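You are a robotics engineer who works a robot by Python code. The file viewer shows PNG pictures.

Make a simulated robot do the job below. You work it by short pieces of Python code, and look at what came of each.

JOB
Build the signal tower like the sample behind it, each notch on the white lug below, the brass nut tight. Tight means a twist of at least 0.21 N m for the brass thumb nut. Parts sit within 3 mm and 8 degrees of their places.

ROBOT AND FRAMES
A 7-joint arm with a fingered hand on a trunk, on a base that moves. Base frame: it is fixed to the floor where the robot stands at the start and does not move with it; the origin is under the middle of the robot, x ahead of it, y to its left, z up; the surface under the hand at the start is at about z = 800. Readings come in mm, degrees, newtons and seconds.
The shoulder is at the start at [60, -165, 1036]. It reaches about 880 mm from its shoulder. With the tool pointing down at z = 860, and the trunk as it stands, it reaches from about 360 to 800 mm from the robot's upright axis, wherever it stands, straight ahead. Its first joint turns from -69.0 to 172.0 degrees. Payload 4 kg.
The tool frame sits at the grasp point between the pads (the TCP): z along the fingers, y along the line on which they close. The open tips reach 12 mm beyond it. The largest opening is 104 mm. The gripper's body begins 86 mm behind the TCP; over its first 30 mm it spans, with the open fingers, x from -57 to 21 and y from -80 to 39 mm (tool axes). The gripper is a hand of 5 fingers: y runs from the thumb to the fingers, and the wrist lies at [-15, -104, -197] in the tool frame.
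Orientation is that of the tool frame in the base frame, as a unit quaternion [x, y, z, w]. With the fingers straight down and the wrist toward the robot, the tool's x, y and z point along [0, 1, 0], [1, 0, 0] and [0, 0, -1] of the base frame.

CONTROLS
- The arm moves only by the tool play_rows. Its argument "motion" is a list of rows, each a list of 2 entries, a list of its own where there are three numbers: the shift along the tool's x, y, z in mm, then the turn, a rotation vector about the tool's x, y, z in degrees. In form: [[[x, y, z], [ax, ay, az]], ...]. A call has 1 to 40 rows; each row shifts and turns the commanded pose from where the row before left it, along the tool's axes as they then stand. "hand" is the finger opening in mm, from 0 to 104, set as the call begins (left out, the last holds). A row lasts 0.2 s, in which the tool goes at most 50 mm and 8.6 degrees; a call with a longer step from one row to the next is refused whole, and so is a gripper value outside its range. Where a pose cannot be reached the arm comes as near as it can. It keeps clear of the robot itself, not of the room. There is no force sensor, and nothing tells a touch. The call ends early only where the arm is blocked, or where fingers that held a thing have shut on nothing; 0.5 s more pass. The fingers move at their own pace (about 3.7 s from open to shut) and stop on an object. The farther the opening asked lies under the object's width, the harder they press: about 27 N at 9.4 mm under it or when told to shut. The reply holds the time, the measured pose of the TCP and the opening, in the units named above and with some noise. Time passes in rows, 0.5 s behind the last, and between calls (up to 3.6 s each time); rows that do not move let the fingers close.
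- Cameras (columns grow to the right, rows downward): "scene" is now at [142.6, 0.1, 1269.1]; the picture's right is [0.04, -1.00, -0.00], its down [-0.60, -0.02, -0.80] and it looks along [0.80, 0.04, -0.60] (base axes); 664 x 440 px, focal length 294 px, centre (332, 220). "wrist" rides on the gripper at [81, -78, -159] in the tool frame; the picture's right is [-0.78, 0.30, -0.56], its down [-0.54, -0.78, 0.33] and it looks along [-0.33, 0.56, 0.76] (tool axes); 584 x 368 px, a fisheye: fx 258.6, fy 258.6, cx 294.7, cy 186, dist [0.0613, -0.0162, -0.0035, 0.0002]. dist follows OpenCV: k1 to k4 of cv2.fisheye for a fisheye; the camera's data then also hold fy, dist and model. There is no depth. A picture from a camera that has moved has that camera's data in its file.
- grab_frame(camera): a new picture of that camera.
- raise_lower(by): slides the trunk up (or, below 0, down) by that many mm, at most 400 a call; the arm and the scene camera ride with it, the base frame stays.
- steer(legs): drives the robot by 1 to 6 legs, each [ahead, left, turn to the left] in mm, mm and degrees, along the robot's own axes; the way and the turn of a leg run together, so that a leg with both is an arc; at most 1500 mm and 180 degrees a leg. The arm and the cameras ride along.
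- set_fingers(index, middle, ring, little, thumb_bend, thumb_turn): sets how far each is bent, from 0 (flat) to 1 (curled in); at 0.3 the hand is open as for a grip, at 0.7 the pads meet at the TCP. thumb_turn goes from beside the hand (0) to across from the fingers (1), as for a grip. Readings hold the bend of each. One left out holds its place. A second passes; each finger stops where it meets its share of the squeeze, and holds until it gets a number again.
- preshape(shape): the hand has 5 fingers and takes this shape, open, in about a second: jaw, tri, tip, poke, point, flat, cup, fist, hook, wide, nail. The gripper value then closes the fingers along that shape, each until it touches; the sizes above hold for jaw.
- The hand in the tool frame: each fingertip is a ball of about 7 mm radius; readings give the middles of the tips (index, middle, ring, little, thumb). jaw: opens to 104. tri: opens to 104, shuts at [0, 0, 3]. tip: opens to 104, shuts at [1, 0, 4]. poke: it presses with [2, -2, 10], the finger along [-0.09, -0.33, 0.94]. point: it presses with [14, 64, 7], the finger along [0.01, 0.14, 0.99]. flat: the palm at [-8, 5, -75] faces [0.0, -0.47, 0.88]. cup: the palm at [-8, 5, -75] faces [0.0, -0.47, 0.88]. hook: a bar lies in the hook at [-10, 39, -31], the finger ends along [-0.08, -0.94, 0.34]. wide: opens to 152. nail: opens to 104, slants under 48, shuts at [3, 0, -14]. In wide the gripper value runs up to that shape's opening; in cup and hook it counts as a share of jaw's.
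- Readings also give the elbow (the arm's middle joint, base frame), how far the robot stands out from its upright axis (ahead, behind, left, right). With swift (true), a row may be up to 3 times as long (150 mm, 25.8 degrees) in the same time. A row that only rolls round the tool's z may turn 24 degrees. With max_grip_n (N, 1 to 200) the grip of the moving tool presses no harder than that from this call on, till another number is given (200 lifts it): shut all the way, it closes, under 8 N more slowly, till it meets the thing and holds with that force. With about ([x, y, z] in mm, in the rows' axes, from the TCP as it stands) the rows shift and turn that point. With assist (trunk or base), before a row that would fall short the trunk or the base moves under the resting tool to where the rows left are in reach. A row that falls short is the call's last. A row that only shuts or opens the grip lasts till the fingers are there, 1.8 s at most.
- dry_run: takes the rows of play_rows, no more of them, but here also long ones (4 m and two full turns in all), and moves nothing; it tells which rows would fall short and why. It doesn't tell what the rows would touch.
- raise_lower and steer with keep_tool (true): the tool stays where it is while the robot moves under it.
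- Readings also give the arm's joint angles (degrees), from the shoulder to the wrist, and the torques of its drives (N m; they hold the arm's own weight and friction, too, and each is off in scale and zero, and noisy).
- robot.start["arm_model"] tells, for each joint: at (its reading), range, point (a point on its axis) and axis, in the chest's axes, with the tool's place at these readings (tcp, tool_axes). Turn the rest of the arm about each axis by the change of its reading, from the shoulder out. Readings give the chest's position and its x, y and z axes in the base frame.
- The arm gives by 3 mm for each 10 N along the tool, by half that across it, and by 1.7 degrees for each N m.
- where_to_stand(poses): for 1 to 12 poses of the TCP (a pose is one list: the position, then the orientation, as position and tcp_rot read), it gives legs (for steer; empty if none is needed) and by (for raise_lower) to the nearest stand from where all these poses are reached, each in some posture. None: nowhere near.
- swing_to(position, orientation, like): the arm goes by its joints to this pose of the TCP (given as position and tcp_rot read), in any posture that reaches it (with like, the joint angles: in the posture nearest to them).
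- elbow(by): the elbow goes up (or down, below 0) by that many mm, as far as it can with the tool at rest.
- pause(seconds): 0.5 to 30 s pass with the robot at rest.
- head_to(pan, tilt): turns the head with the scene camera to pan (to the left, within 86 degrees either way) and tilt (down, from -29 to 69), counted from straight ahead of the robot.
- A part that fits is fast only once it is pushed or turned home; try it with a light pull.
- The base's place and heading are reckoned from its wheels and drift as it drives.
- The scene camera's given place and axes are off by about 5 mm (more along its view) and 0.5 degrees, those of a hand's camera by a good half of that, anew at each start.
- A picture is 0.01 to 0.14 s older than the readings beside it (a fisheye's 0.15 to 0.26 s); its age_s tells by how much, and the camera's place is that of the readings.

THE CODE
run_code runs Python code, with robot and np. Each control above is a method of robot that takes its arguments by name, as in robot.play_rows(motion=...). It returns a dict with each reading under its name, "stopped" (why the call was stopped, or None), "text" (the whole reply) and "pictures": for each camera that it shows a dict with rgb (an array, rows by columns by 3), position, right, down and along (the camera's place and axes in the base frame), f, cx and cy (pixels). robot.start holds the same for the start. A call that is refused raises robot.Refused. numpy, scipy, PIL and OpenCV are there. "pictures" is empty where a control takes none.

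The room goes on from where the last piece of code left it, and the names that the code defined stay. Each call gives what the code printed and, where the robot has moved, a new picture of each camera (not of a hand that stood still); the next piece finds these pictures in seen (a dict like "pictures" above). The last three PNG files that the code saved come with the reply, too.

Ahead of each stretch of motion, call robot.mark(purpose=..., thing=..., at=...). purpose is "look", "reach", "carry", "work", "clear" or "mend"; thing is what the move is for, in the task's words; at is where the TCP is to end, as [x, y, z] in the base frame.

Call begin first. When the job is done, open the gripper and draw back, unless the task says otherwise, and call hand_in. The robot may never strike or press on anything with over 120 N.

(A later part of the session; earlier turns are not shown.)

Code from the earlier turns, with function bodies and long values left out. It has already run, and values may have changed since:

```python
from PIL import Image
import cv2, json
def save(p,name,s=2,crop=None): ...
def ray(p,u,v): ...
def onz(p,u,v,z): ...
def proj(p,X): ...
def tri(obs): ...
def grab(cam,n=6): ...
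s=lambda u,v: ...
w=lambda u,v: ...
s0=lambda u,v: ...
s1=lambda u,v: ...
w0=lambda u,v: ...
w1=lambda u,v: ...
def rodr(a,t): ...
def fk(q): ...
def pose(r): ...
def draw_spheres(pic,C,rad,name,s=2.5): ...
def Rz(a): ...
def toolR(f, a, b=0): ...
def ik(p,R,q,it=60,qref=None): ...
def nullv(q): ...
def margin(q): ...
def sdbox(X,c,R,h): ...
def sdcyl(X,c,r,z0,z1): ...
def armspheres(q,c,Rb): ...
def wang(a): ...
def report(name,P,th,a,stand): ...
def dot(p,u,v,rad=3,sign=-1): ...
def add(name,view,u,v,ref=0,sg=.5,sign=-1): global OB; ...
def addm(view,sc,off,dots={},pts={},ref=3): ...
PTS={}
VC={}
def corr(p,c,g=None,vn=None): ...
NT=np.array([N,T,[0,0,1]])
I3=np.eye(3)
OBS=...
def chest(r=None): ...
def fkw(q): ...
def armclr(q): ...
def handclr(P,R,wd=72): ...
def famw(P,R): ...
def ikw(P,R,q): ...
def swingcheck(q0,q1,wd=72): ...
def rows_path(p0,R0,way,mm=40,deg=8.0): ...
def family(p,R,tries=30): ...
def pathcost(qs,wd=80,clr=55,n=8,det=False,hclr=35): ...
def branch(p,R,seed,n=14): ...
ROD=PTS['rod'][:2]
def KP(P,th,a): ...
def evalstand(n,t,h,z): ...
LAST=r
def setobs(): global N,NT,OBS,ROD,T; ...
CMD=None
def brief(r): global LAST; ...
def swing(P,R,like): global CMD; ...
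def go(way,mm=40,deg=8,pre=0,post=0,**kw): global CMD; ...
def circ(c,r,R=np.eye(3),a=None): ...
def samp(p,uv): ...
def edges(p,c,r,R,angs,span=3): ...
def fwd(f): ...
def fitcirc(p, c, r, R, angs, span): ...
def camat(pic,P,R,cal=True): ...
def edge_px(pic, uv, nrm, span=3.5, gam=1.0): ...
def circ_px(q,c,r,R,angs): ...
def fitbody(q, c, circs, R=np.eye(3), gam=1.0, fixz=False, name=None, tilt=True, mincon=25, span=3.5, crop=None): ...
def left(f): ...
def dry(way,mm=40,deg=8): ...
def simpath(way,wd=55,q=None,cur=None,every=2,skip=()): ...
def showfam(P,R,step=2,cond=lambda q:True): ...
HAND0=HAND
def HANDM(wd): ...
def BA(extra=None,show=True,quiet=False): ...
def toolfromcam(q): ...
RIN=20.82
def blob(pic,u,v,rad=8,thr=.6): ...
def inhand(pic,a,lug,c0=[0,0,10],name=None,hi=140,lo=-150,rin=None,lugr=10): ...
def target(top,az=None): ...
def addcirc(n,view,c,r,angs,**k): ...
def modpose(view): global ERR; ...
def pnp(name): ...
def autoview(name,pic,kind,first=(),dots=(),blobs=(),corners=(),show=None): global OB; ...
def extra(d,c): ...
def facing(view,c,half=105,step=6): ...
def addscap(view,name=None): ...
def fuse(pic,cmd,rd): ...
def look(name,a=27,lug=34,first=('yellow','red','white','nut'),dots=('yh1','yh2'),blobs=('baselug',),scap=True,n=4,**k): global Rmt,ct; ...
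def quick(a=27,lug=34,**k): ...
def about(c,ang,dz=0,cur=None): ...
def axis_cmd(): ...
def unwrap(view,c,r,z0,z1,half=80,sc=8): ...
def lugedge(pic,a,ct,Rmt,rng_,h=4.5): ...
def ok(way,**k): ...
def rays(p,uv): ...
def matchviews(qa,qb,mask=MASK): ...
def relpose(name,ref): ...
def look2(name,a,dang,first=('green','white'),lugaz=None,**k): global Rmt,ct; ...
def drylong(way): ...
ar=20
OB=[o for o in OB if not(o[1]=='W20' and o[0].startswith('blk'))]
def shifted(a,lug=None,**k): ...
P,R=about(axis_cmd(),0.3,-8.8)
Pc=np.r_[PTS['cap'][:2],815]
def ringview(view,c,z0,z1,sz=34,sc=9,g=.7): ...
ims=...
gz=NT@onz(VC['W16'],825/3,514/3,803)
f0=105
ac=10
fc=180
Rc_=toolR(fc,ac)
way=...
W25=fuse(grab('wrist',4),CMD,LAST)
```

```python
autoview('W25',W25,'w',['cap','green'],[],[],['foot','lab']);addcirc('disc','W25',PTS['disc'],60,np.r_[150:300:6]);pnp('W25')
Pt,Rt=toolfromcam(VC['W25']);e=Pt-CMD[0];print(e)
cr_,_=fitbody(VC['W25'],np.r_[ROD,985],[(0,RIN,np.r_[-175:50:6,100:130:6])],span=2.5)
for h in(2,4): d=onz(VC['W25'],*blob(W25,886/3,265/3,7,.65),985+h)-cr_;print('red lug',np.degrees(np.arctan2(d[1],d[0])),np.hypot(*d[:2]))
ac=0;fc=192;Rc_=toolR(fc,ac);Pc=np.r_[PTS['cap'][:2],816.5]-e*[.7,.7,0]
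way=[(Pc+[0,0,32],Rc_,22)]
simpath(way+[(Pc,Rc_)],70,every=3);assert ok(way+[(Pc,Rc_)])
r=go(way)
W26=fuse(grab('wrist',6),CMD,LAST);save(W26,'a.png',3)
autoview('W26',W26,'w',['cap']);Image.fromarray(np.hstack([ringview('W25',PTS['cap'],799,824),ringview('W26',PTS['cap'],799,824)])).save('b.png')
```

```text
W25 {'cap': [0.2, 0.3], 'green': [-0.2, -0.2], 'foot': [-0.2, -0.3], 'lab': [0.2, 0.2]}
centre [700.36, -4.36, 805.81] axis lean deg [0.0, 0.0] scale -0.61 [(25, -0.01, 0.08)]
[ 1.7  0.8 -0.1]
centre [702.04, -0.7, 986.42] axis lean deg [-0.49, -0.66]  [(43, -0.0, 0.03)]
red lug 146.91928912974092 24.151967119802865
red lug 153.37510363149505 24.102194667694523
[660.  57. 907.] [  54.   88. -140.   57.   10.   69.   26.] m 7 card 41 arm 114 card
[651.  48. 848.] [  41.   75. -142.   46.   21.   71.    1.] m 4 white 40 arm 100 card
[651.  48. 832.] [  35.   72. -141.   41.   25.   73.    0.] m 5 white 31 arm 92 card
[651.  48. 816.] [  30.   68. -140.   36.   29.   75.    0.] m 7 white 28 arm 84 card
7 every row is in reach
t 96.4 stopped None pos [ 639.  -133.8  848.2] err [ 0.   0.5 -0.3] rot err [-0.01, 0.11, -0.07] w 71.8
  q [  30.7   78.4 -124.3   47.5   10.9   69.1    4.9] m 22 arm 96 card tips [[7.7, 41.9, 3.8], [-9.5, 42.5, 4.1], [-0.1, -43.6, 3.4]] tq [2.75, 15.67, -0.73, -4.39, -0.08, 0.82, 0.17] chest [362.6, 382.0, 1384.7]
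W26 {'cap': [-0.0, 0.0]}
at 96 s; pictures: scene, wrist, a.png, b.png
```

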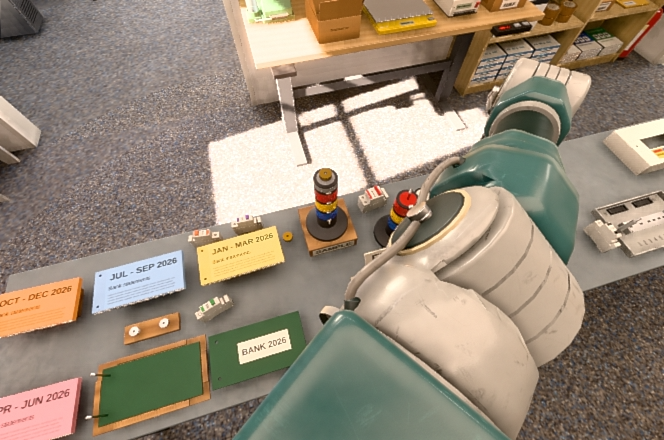

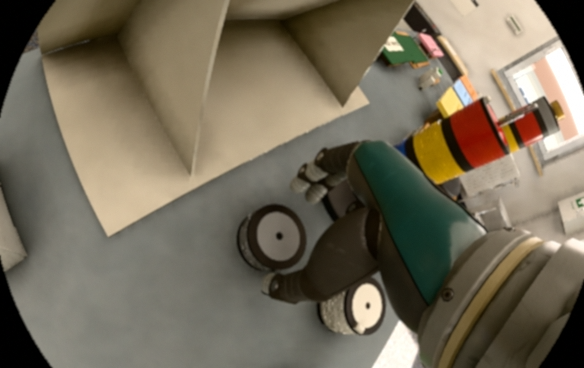

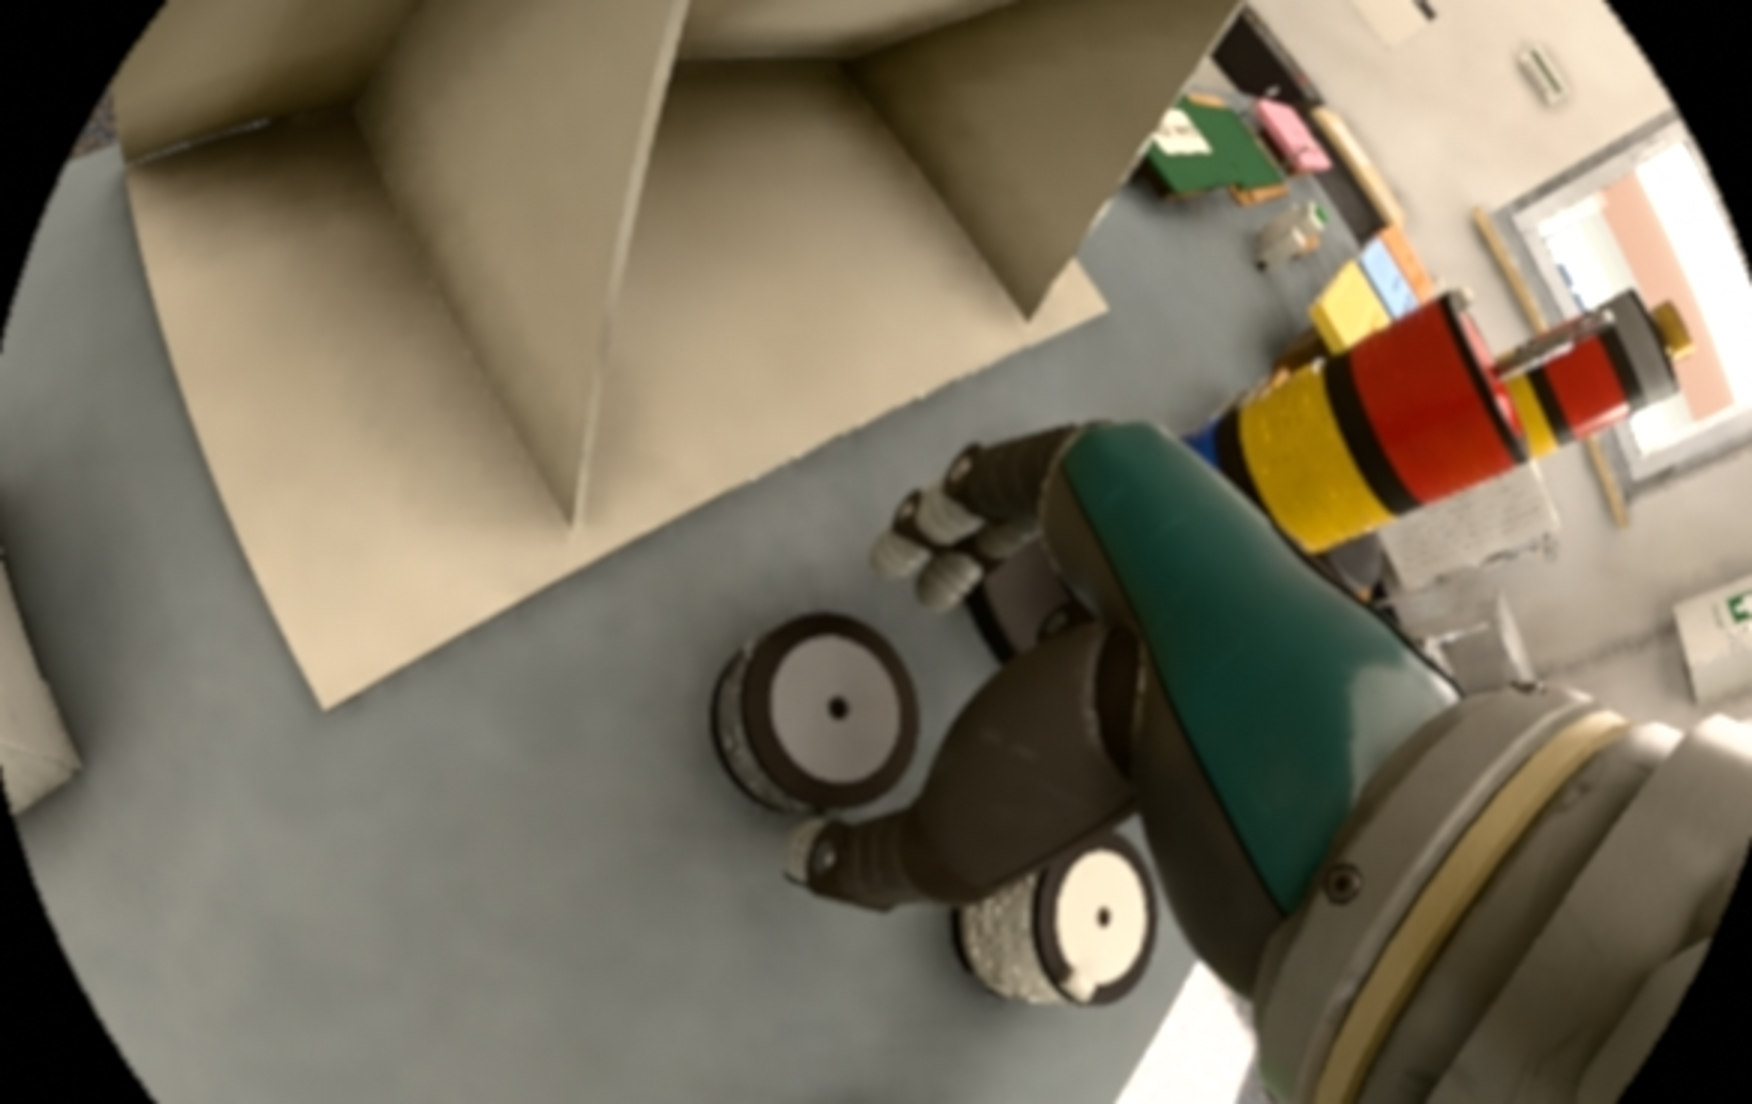

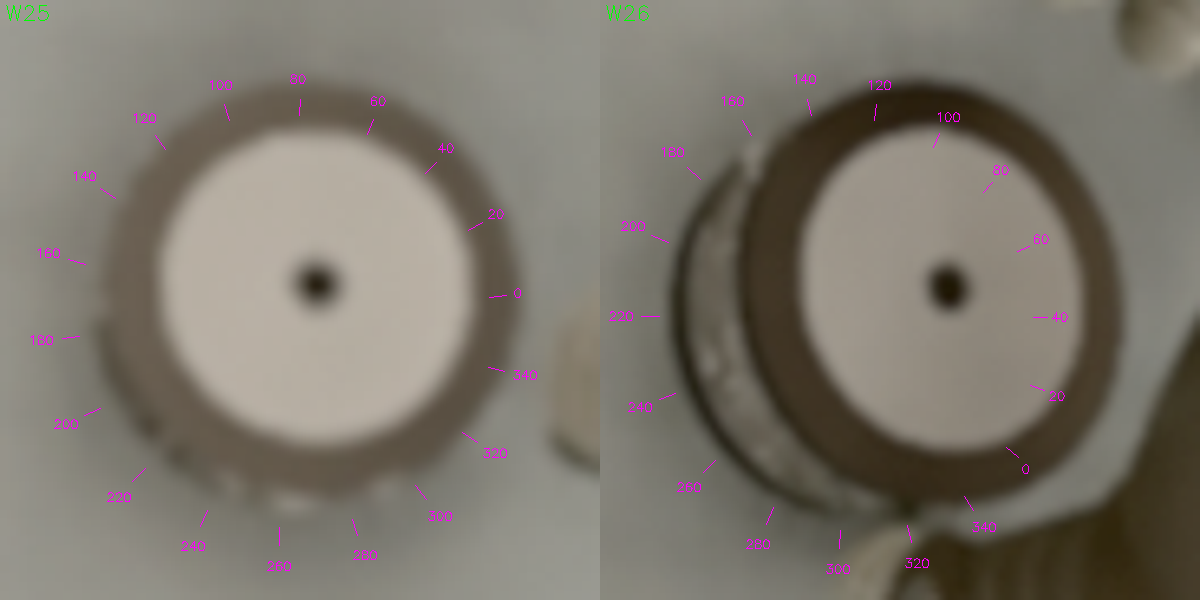

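```python
fc=272;Rc_=toolR(fc,ac);Pc=np.r_[PTS['cap'][:2],816.5]-[.8,.5,0]
way=[(Pc+[0,0,22],toolR(fc-8,0)),(Pc,Rc_,8)]
simpath(way,70,every=2);assert ok(way)
r=go(way[:1]);q=simpath(way[1:],70,every=6);assert armclr(q)[0]>25
r=go(way[1:])
W27=fuse(grab('wrist',6),CMD,LAST);save(W27,'a.png',3)
autoview('W27',W27,'w',['cap']);Image.fromarray(ringview('W27',PTS['cap'],799,824)).resize((1000,1000),Image.BICUBIC).save('b.png')
ct,Rmt=inhand(W27,0,None,name='c.png',lo=-140,hi=135)
```

```text
[651.  48. 845.] [  38.   77. -127.   47.   -8.   69.   -3.] m 20 white 46 arm 116 card
[651.  48. 842.] [  47.   77. -130.   54.  -29.   64.   -9.] m 17 gusset 32 arm 103 tower
[651.  49. 838.] [  55.   78. -133.   63.  -51.   58.  -12.] m 13 white 26 arm 73 tower
[651.  49. 831.] [  54.   77. -134.   63.  -52.   57.  -13.] m 13 white 24 arm 65 tower
[651.  49. 824.] [  53.   75. -134.   62.  -52.   56.  -14.] m 13 white 23 arm 57 tower
[651.  49. 816.] [  52.   74. -134.   62.  -53.   54.  -15.] m 12 white 23 arm 49 tower
12 every row is in reach
t 99.3 stopped None pos [ 640.2 -132.9  837.3] err [ 0.9  1.4 -1.2] rot err [0.32, -0.02, 0.25] w 71.8
  q [  46.3   79.7 -121.2   64.1  -55.8   59.7  -10. ] m 25 arm 72 tower tips [[7.7, 41.9, 3.8], [-9.5, 42.5, 4.1], [-0.1, -43.6, 3.4]] tq [4.41, 12.55, 0.25, -2.81, -0.23, 0.67, 0.19] chest [363.0, 382.3, 1385.1]
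[651.  49. 816.] [  44.   76. -122.   62.  -59.   57.  -13.] m 24 white 23 arm 49 tower
t 100.3 stopped None pos [ 639.2 -134.8  816. ] err [-0.1 -0.5 -0.5] rot err [-0.0, 0.16, 0.27] w 71.8
  q [  44.3   76.  -122.1   62.6  -59.3   56.3  -12.5] m 24 arm 48 tower tips [[7.7, 41.9, 3.8], [-9.5, 42.5, 4.1], [-0.1, -43.6, 3.4]] tq [5.03, 12.49, 0.58, -3.2, -0.24, 0.88, 0.17] chest [363.1, 382.5, 1385.1]
W27 {'cap': [0.0, -0.0]}
centre [-2.18, -0.16, 5.73] axis lean deg [0.42, 0.22]  [(69, 0.0, 0.07), (12, 0.16, 0.04)]
at 100 s; pictures: scene, wrist, a.png, b.png, c.png
```

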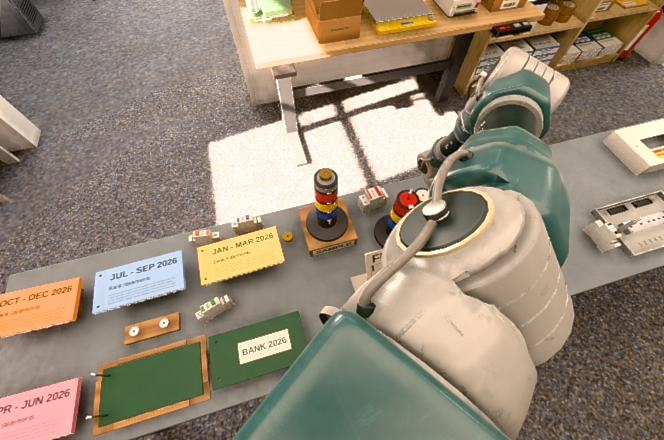

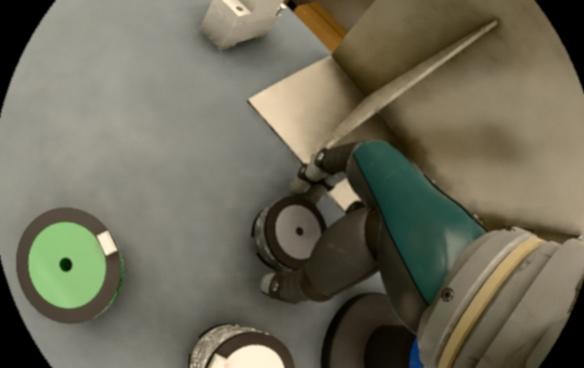

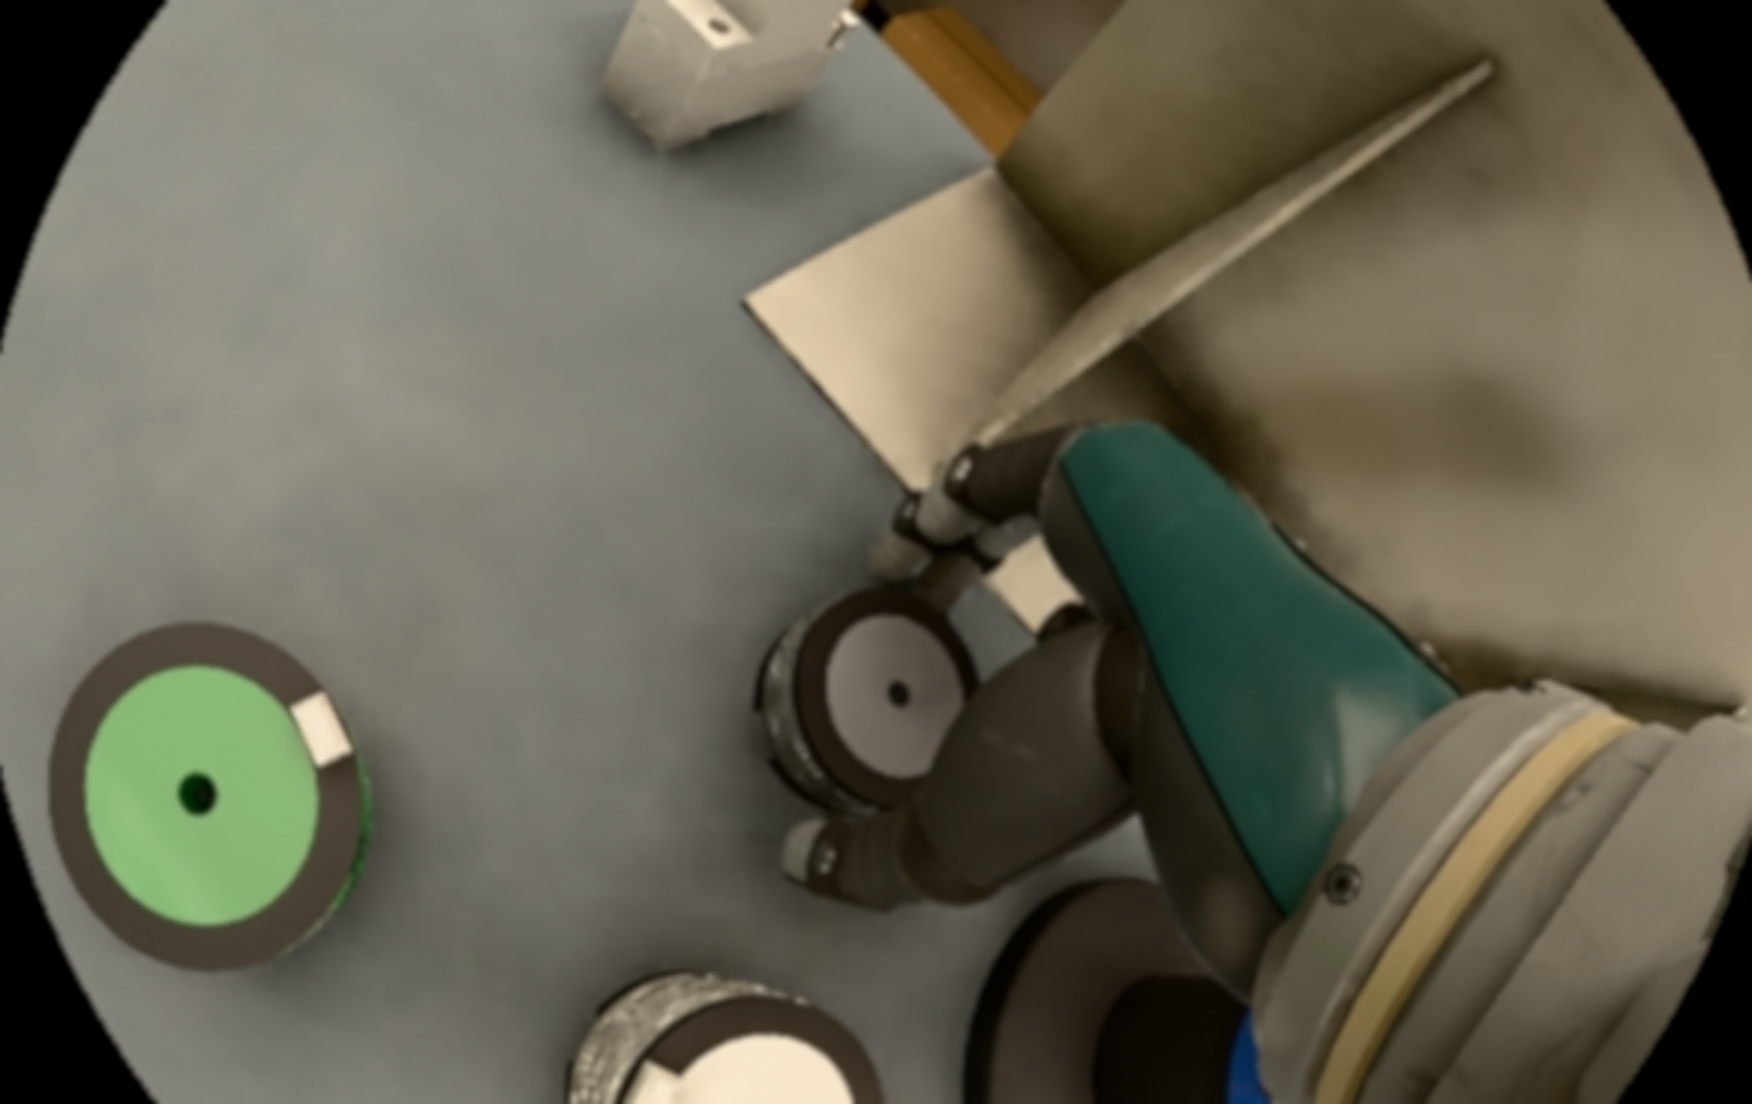

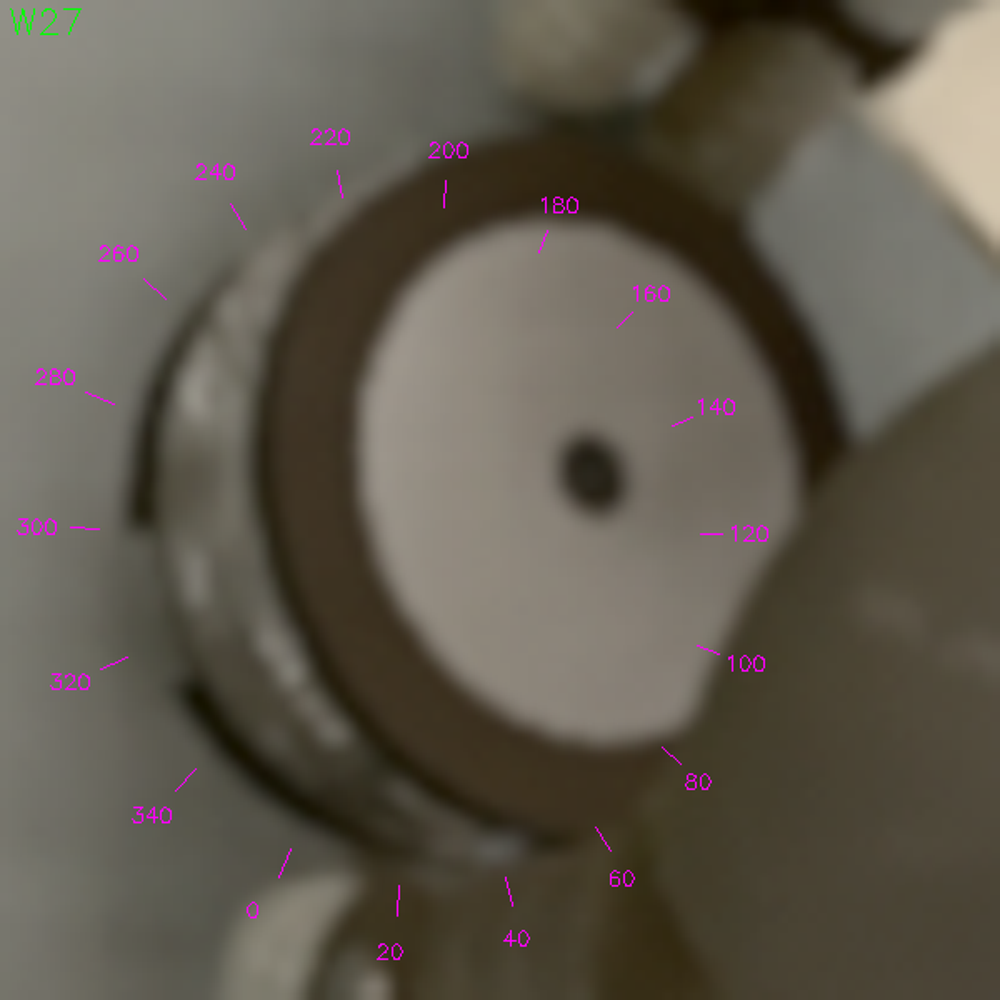

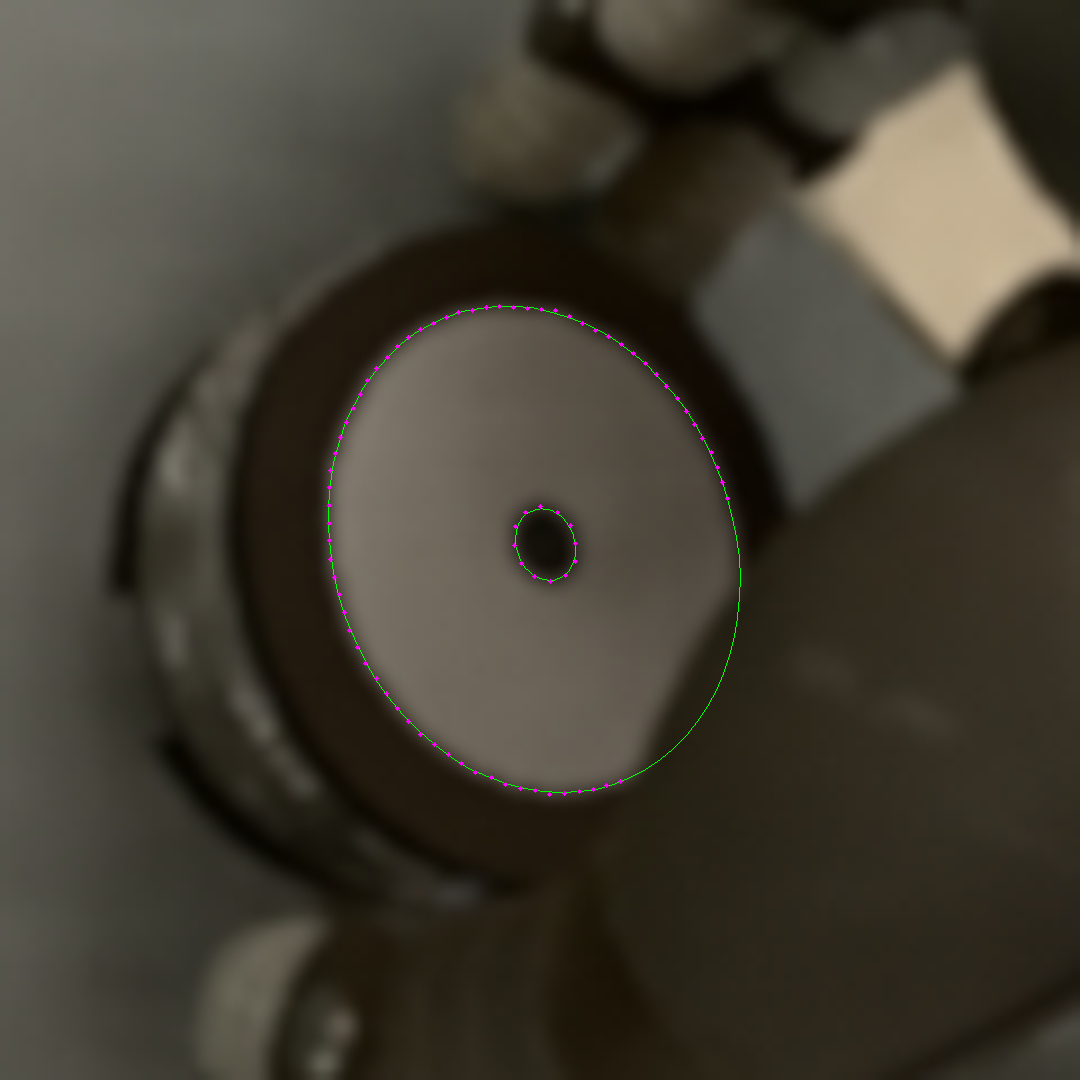

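```python
autoview('W27',W27,'w',['cap','green']);autoview('W26',W26,'w',['cap','white'],[],[],['foot'])
add('foot2','W27',744/3,298/3,0,.6);add('foot2','W26',326/3,713/3,0,.6);add('foot2','W25',484/3,1062/3,0,.6);add('foot2','W16',775/3,428/3,0,.6);add('foot2','W19',1005/3,384/3,0,.6)
OB=[o for o in OB if not(o[0] in('yellug','redlug') and o[1] in('W14','W20'))]
BA(extra,show=['rod','cap','nut','rod0','ypad','ypad2','blkNL','blkFL','foot2'],quiet=True);TIP=PTS['rod'].copy();ROD=TIP[:2].copy()
for v,an in(('W25',np.r_[0:360:5]),('W26',np.r_[0:360:5]),('W27',np.r_[135:405:5]),('W16',np.r_[0:360:5])): fitbody(VC[v],PTS['cap'],[(0,RIN,an)],fixz=True,span=3.5 if v!='W16' else 2)
def notch(pic,a,ct,Rmt,rng_,h=-22.5,name=None):
    H=toolR(0,a);q=camat(pic,np.zeros(3),H);c=H@ct;Rm=H@Rmt;Rm=Rm@Rz(-np.degrees(np.arctan2(Rm[1,0],Rm[0,0])));an=np.arange(*rng_,.25)
    I=np.mean([samp(pic,proj(q,circ(c+hh*Rm[:,2],27.4,Rm,an))).mean(1) for hh in(h-1,h,h+1)],0);g=np.gradient(cv2.GaussianBlur(I[:,None],(0,0),3)[:,0])
    e=[(np.clip(x-.5*x.max(),0,None)*an).sum()/np.clip(x-.5*x.max(),0,None).sum() for x in(g*(an<np.mean(rng_)),-g*(an>np.mean(rng_)))];print('notch edges',np.round(e,1),'centre %.1f'%np.mean(e));return np.mean(e)
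ct,Rmt=inhand(W27,0,None,lo=-140,hi=135,rin=20.55);notch(W27,0,ct,Rmt,(18,66))
r=go([],pre=1,hand=0,max_grip_n=14)
pic=grab('wrist',4);ct,Rmt=inhand(pic,0,None,lo=-140,hi=130,rin=20.55,name='b.png');notch(pic,0,ct,Rmt,(18,66))
```

```text
W27 {'cap': [0.1, 0.1], 'green': [-0.1, -0.1]}
W26 {'cap': [0.1, 0.3], 'white': [-0.2, -0.3], 'foot': [0.3, -0.4]}
cost 150 618 {'s': [0.25, 3.56, 3.01, -0.51, 0.43, 0.3], 'w': [-0.53, 0.36, -5.22, -0.03, -0.24, -0.11]} sd w [0.52, 0.77, 1.27, 0.06, 0.07, 0.08]
W25 6 rms 0.45 [0.44, -0.17, -0.21, 0.09, -0.22, -0.04] []
W26 4 rms 0.20 [0.76, -0.02, -1.95, -0.06, 0.12, 0.12] []
W27 3 rms 0.25 [-0.53, -0.76, 1.21, -0.03, 0.09, -0.45] []
blkFL [901.5 208.  840.5] [1.4 1.4 2.2] nt 808 450
blkNL [767.7 246.6 840.7] [0.6 0.5 2.4] nt 669 450
cap [ 639.5 -133.5  824.4] [0.4 0.4 1.5] nt 651 49
foot2 [ 539.6 -221.1  800.9] [0.8 0.7 1.8] nt 580 -63
nut [852.  272.6 814.9] [0.5 0.5 1.5] nt 743 498
rod [ 702.    -2.2 1025.3] [0.3 0.3 1.5] nt 675 193
rod0 [701.9  -2.2 859.7] [0.3 0.3 1.7] nt 675 193
ypad [868.8 292.3 870.1] [1.  0.8 1.8] nt 754 522
ypad2 [766.2 317.1 869.1] [0.9 0.9 1.9] nt 648 517
centre [639.74, -132.97, 824.36] axis lean deg [-0.28, -0.83] scale 0.14 [(72, 0.0, 0.04)]
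centre [639.32, -133.53, 824.36] axis lean deg [0.44, -0.07] scale -0.02 [(72, -0.0, 0.06)]
centre [639.54, -133.48, 824.36] axis lean deg [0.36, -0.4] scale -0.71 [(54, 0.0, 0.05)]
centre [640.06, -134.0, 824.36] axis lean deg [-0.01, -0.15] scale 0.48 [(72, 0.01, 0.03)]
centre [-1.06, 0.98, 8.0] axis lean deg [0.4, 0.2]  [(69, 0.01, 0.06), (12, 0.12, 0.04)]
notch edges [28.8 54.9] centre 41.9
t 102.2 stopped None pos [ 639.5 -134.7  816.1] err [ 0.2 -0.4 -0.4] rot err [-0.0, 0.16, 0.11] w 46.0
  q [  44.4   76.1 -122.1   62.6  -59.3   56.3  -12.5] m 24 arm 48 tower tips [[8.3, 27.4, 4.2], [-8.7, 29.2, 3.5], [0.0, -34.4, 3.2]] tq [5.42, 12.21, 0.12, -2.98, -0.29, 0.79, 0.14] chest [363.0, 382.4, 1385.1]
centre [-1.09, 1.7, 11.61] axis lean deg [-0.64, -0.26]  [(68, 0.0, 0.06), (12, 0.08, 0.04)]
notch edges [27.1 53.1] centre 40.1
at 102 s; pictures: scene, wrist, b.png
```

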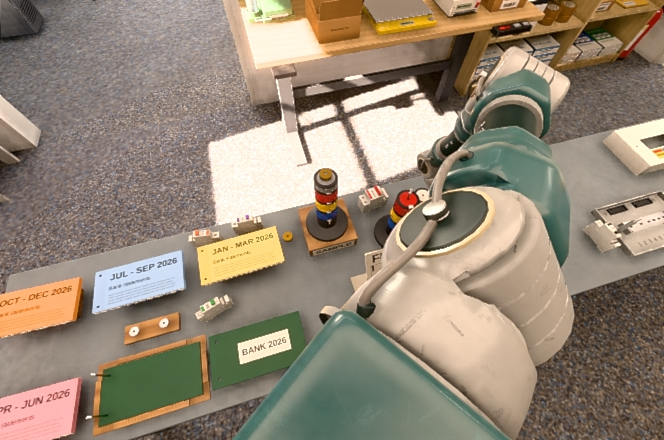

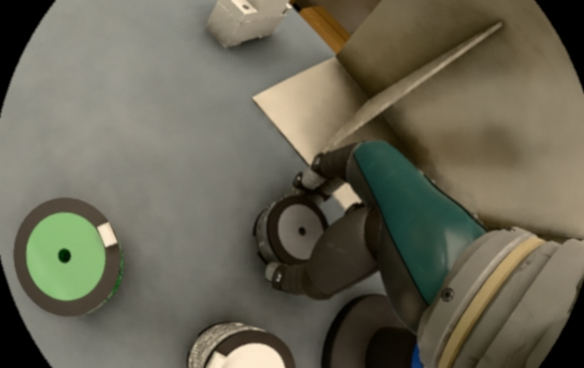

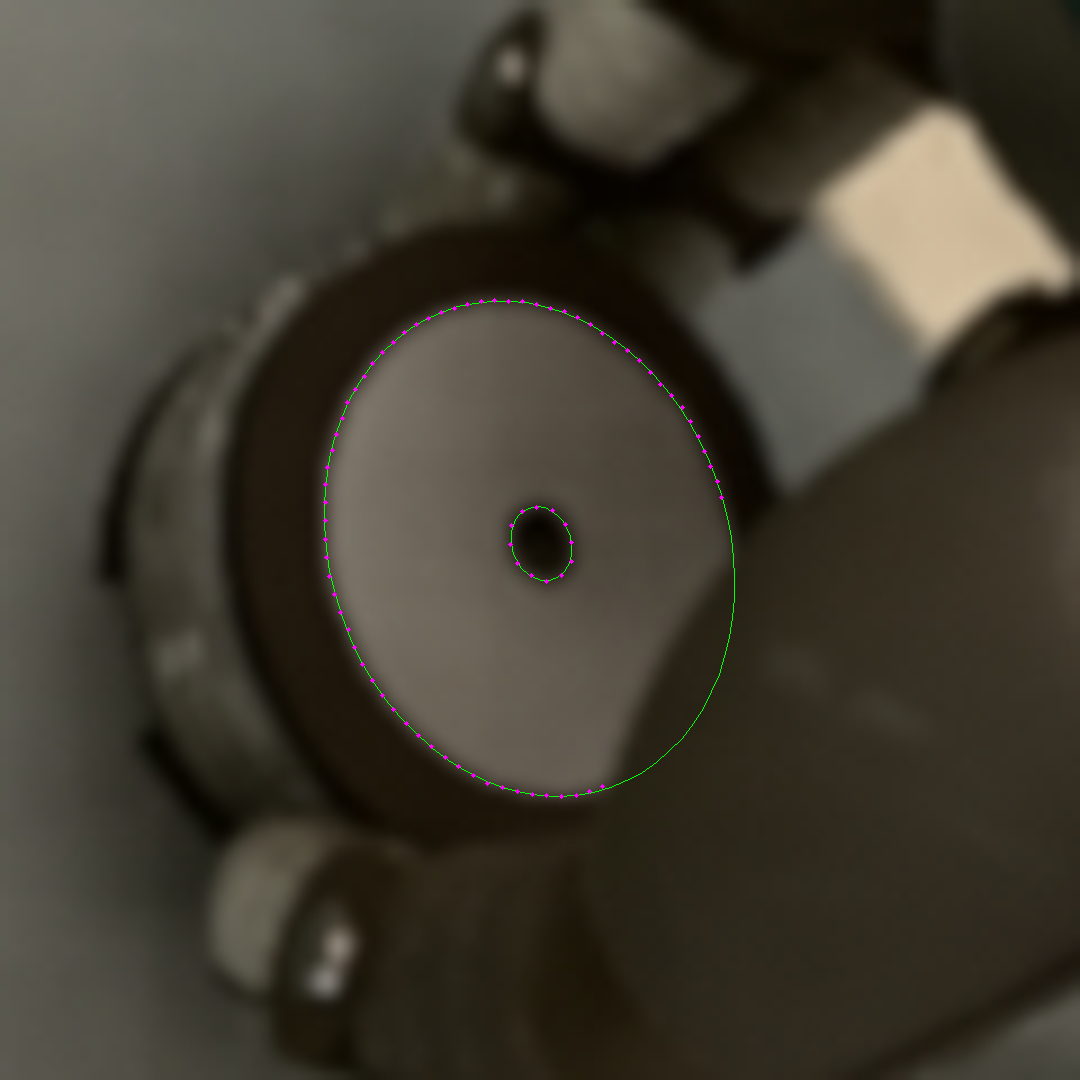

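```python
HAND=HANDM;fr=115
Pv=np.r_[ROD,1052]-54*fwd(fr)-14*left(fr);print(NT@Pv)
way=[(CMD[0]+[0,0,20],Rc_,10),(CMD[0]+[0,0,70],toolR(255,0),30),(NT.T@[680,65,990],toolR(195,0)),(NT.T@[712,110,1050],toolR(145,0)),(Pv,toolR(fr,0),20)]
simpath(way+[(np.r_[ROD,1045],toolR(fr,0)),(np.r_[ROD,1000],toolR(fr,0))],50,every=3);assert ok(way,deg=8.55)
robot.mark(purpose="carry",thing="grey cap",at=[*ROD.tolist(),1000])
r=go(way,deg=8.55)
W28=fuse(grab('wrist',4),CMD,LAST);S28=grab('scene',4);save(W28,'a.png',3);save(S28,'c.png',10,(350,130,470,255))
ct,Rmt=inhand(W28,0,None,lo=-140,hi=130,rin=20.7,name='b.png');notch(W28,0,ct,Rmt,(18,66))
```

```text
[ 721.   161.3 1052. ]
[651.  49. 826.] [  46.   78. -122.   64.  -61.   57.  -12.] m 24 gusset 31 arm 55 tower
[651.  49. 836.] [  47.   80. -122.   66.  -63.   58.  -11.] m 25 gusset 31 arm 62 tower
[651.  49. 862.] [  50.   84. -121.   68.  -59.   62.   -8.] m 26 gusset 30 arm 88 rod
[651.  49. 886.] [  51.   88. -119.   69.  -56.   66.   -4.] m 27 gusset 29 arm 112 rod
[666.  57. 938.] [  54.   94. -116.   66.  -41.   74.   10.] m 30 tower 41 arm 167 card
[680.  65. 990.] [  57.  103. -113.   69.  -29.   74.   29.] m 34 tower 55 arm 182 card
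[ 696.   88. 1020.] [  57.  110. -109.   78.  -22.   65.   49.] m 36 tower 45 arm 185 card
[ 712.  110. 1050.] [  55.  118. -104.   90.  -17.   49.   68.] m 28 tower 47 arm 192 card
[ 717.  136. 1051.] [  53.  121. -103.  100.  -14.   34.   79.] m 25 tower 33 arm 185 card
[ 721.  161. 1052.] [  49.  123. -101.  109.  -10.   17.   89.] m 24 rod 24 arm 180 card
[ 698.  177. 1048.] [  50.  125. -103.  114.  -10.   13.   88.] m 22 rod -3 arm 170 card
[ 675.  193. 1045.] [  51.  126. -106.  119.  -11.   10.   86.] m 20 rod -25 arm 162 card
[ 675.  193. 1022.] [  56.  124. -111.  117.  -11.    8.   84.] m 23 rod -33 arm 140 card
[ 675.  193. 1000.] [  61.  122. -117.  115.  -12.    7.   83.] m 25 tower -35 arm 119 card
22 every row is in reach
t 107.8 stopped None pos [ 738.3  -45.2 1050.9] err [ 0.8 -0.  -1.1] rot err [0.22, 0.13, 0.42] w 46.2
  q [  48.5  123.  -100.9  109.4  -10.5   17.    89. ] m 24 arm 181 card tips [[8.3, 27.4, 4.2], [-8.7, 29.2, 3.5], [0.2, -34.3, 3.0]] tq [-0.45, 10.1, 4.68, -2.25, 0.11, 0.04, 0.2] chest [362.2, 381.4, 1386.0]
centre [-1.98, 1.46, 9.89] axis lean deg [-1.19, 0.29]  [(68, -0.01, 0.05), (12, 0.03, 0.07)]
notch edges [26.7 53.2] centre 40.0
at 108 s; pictures: scene, wrist, a.png, c.png, b.png
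```

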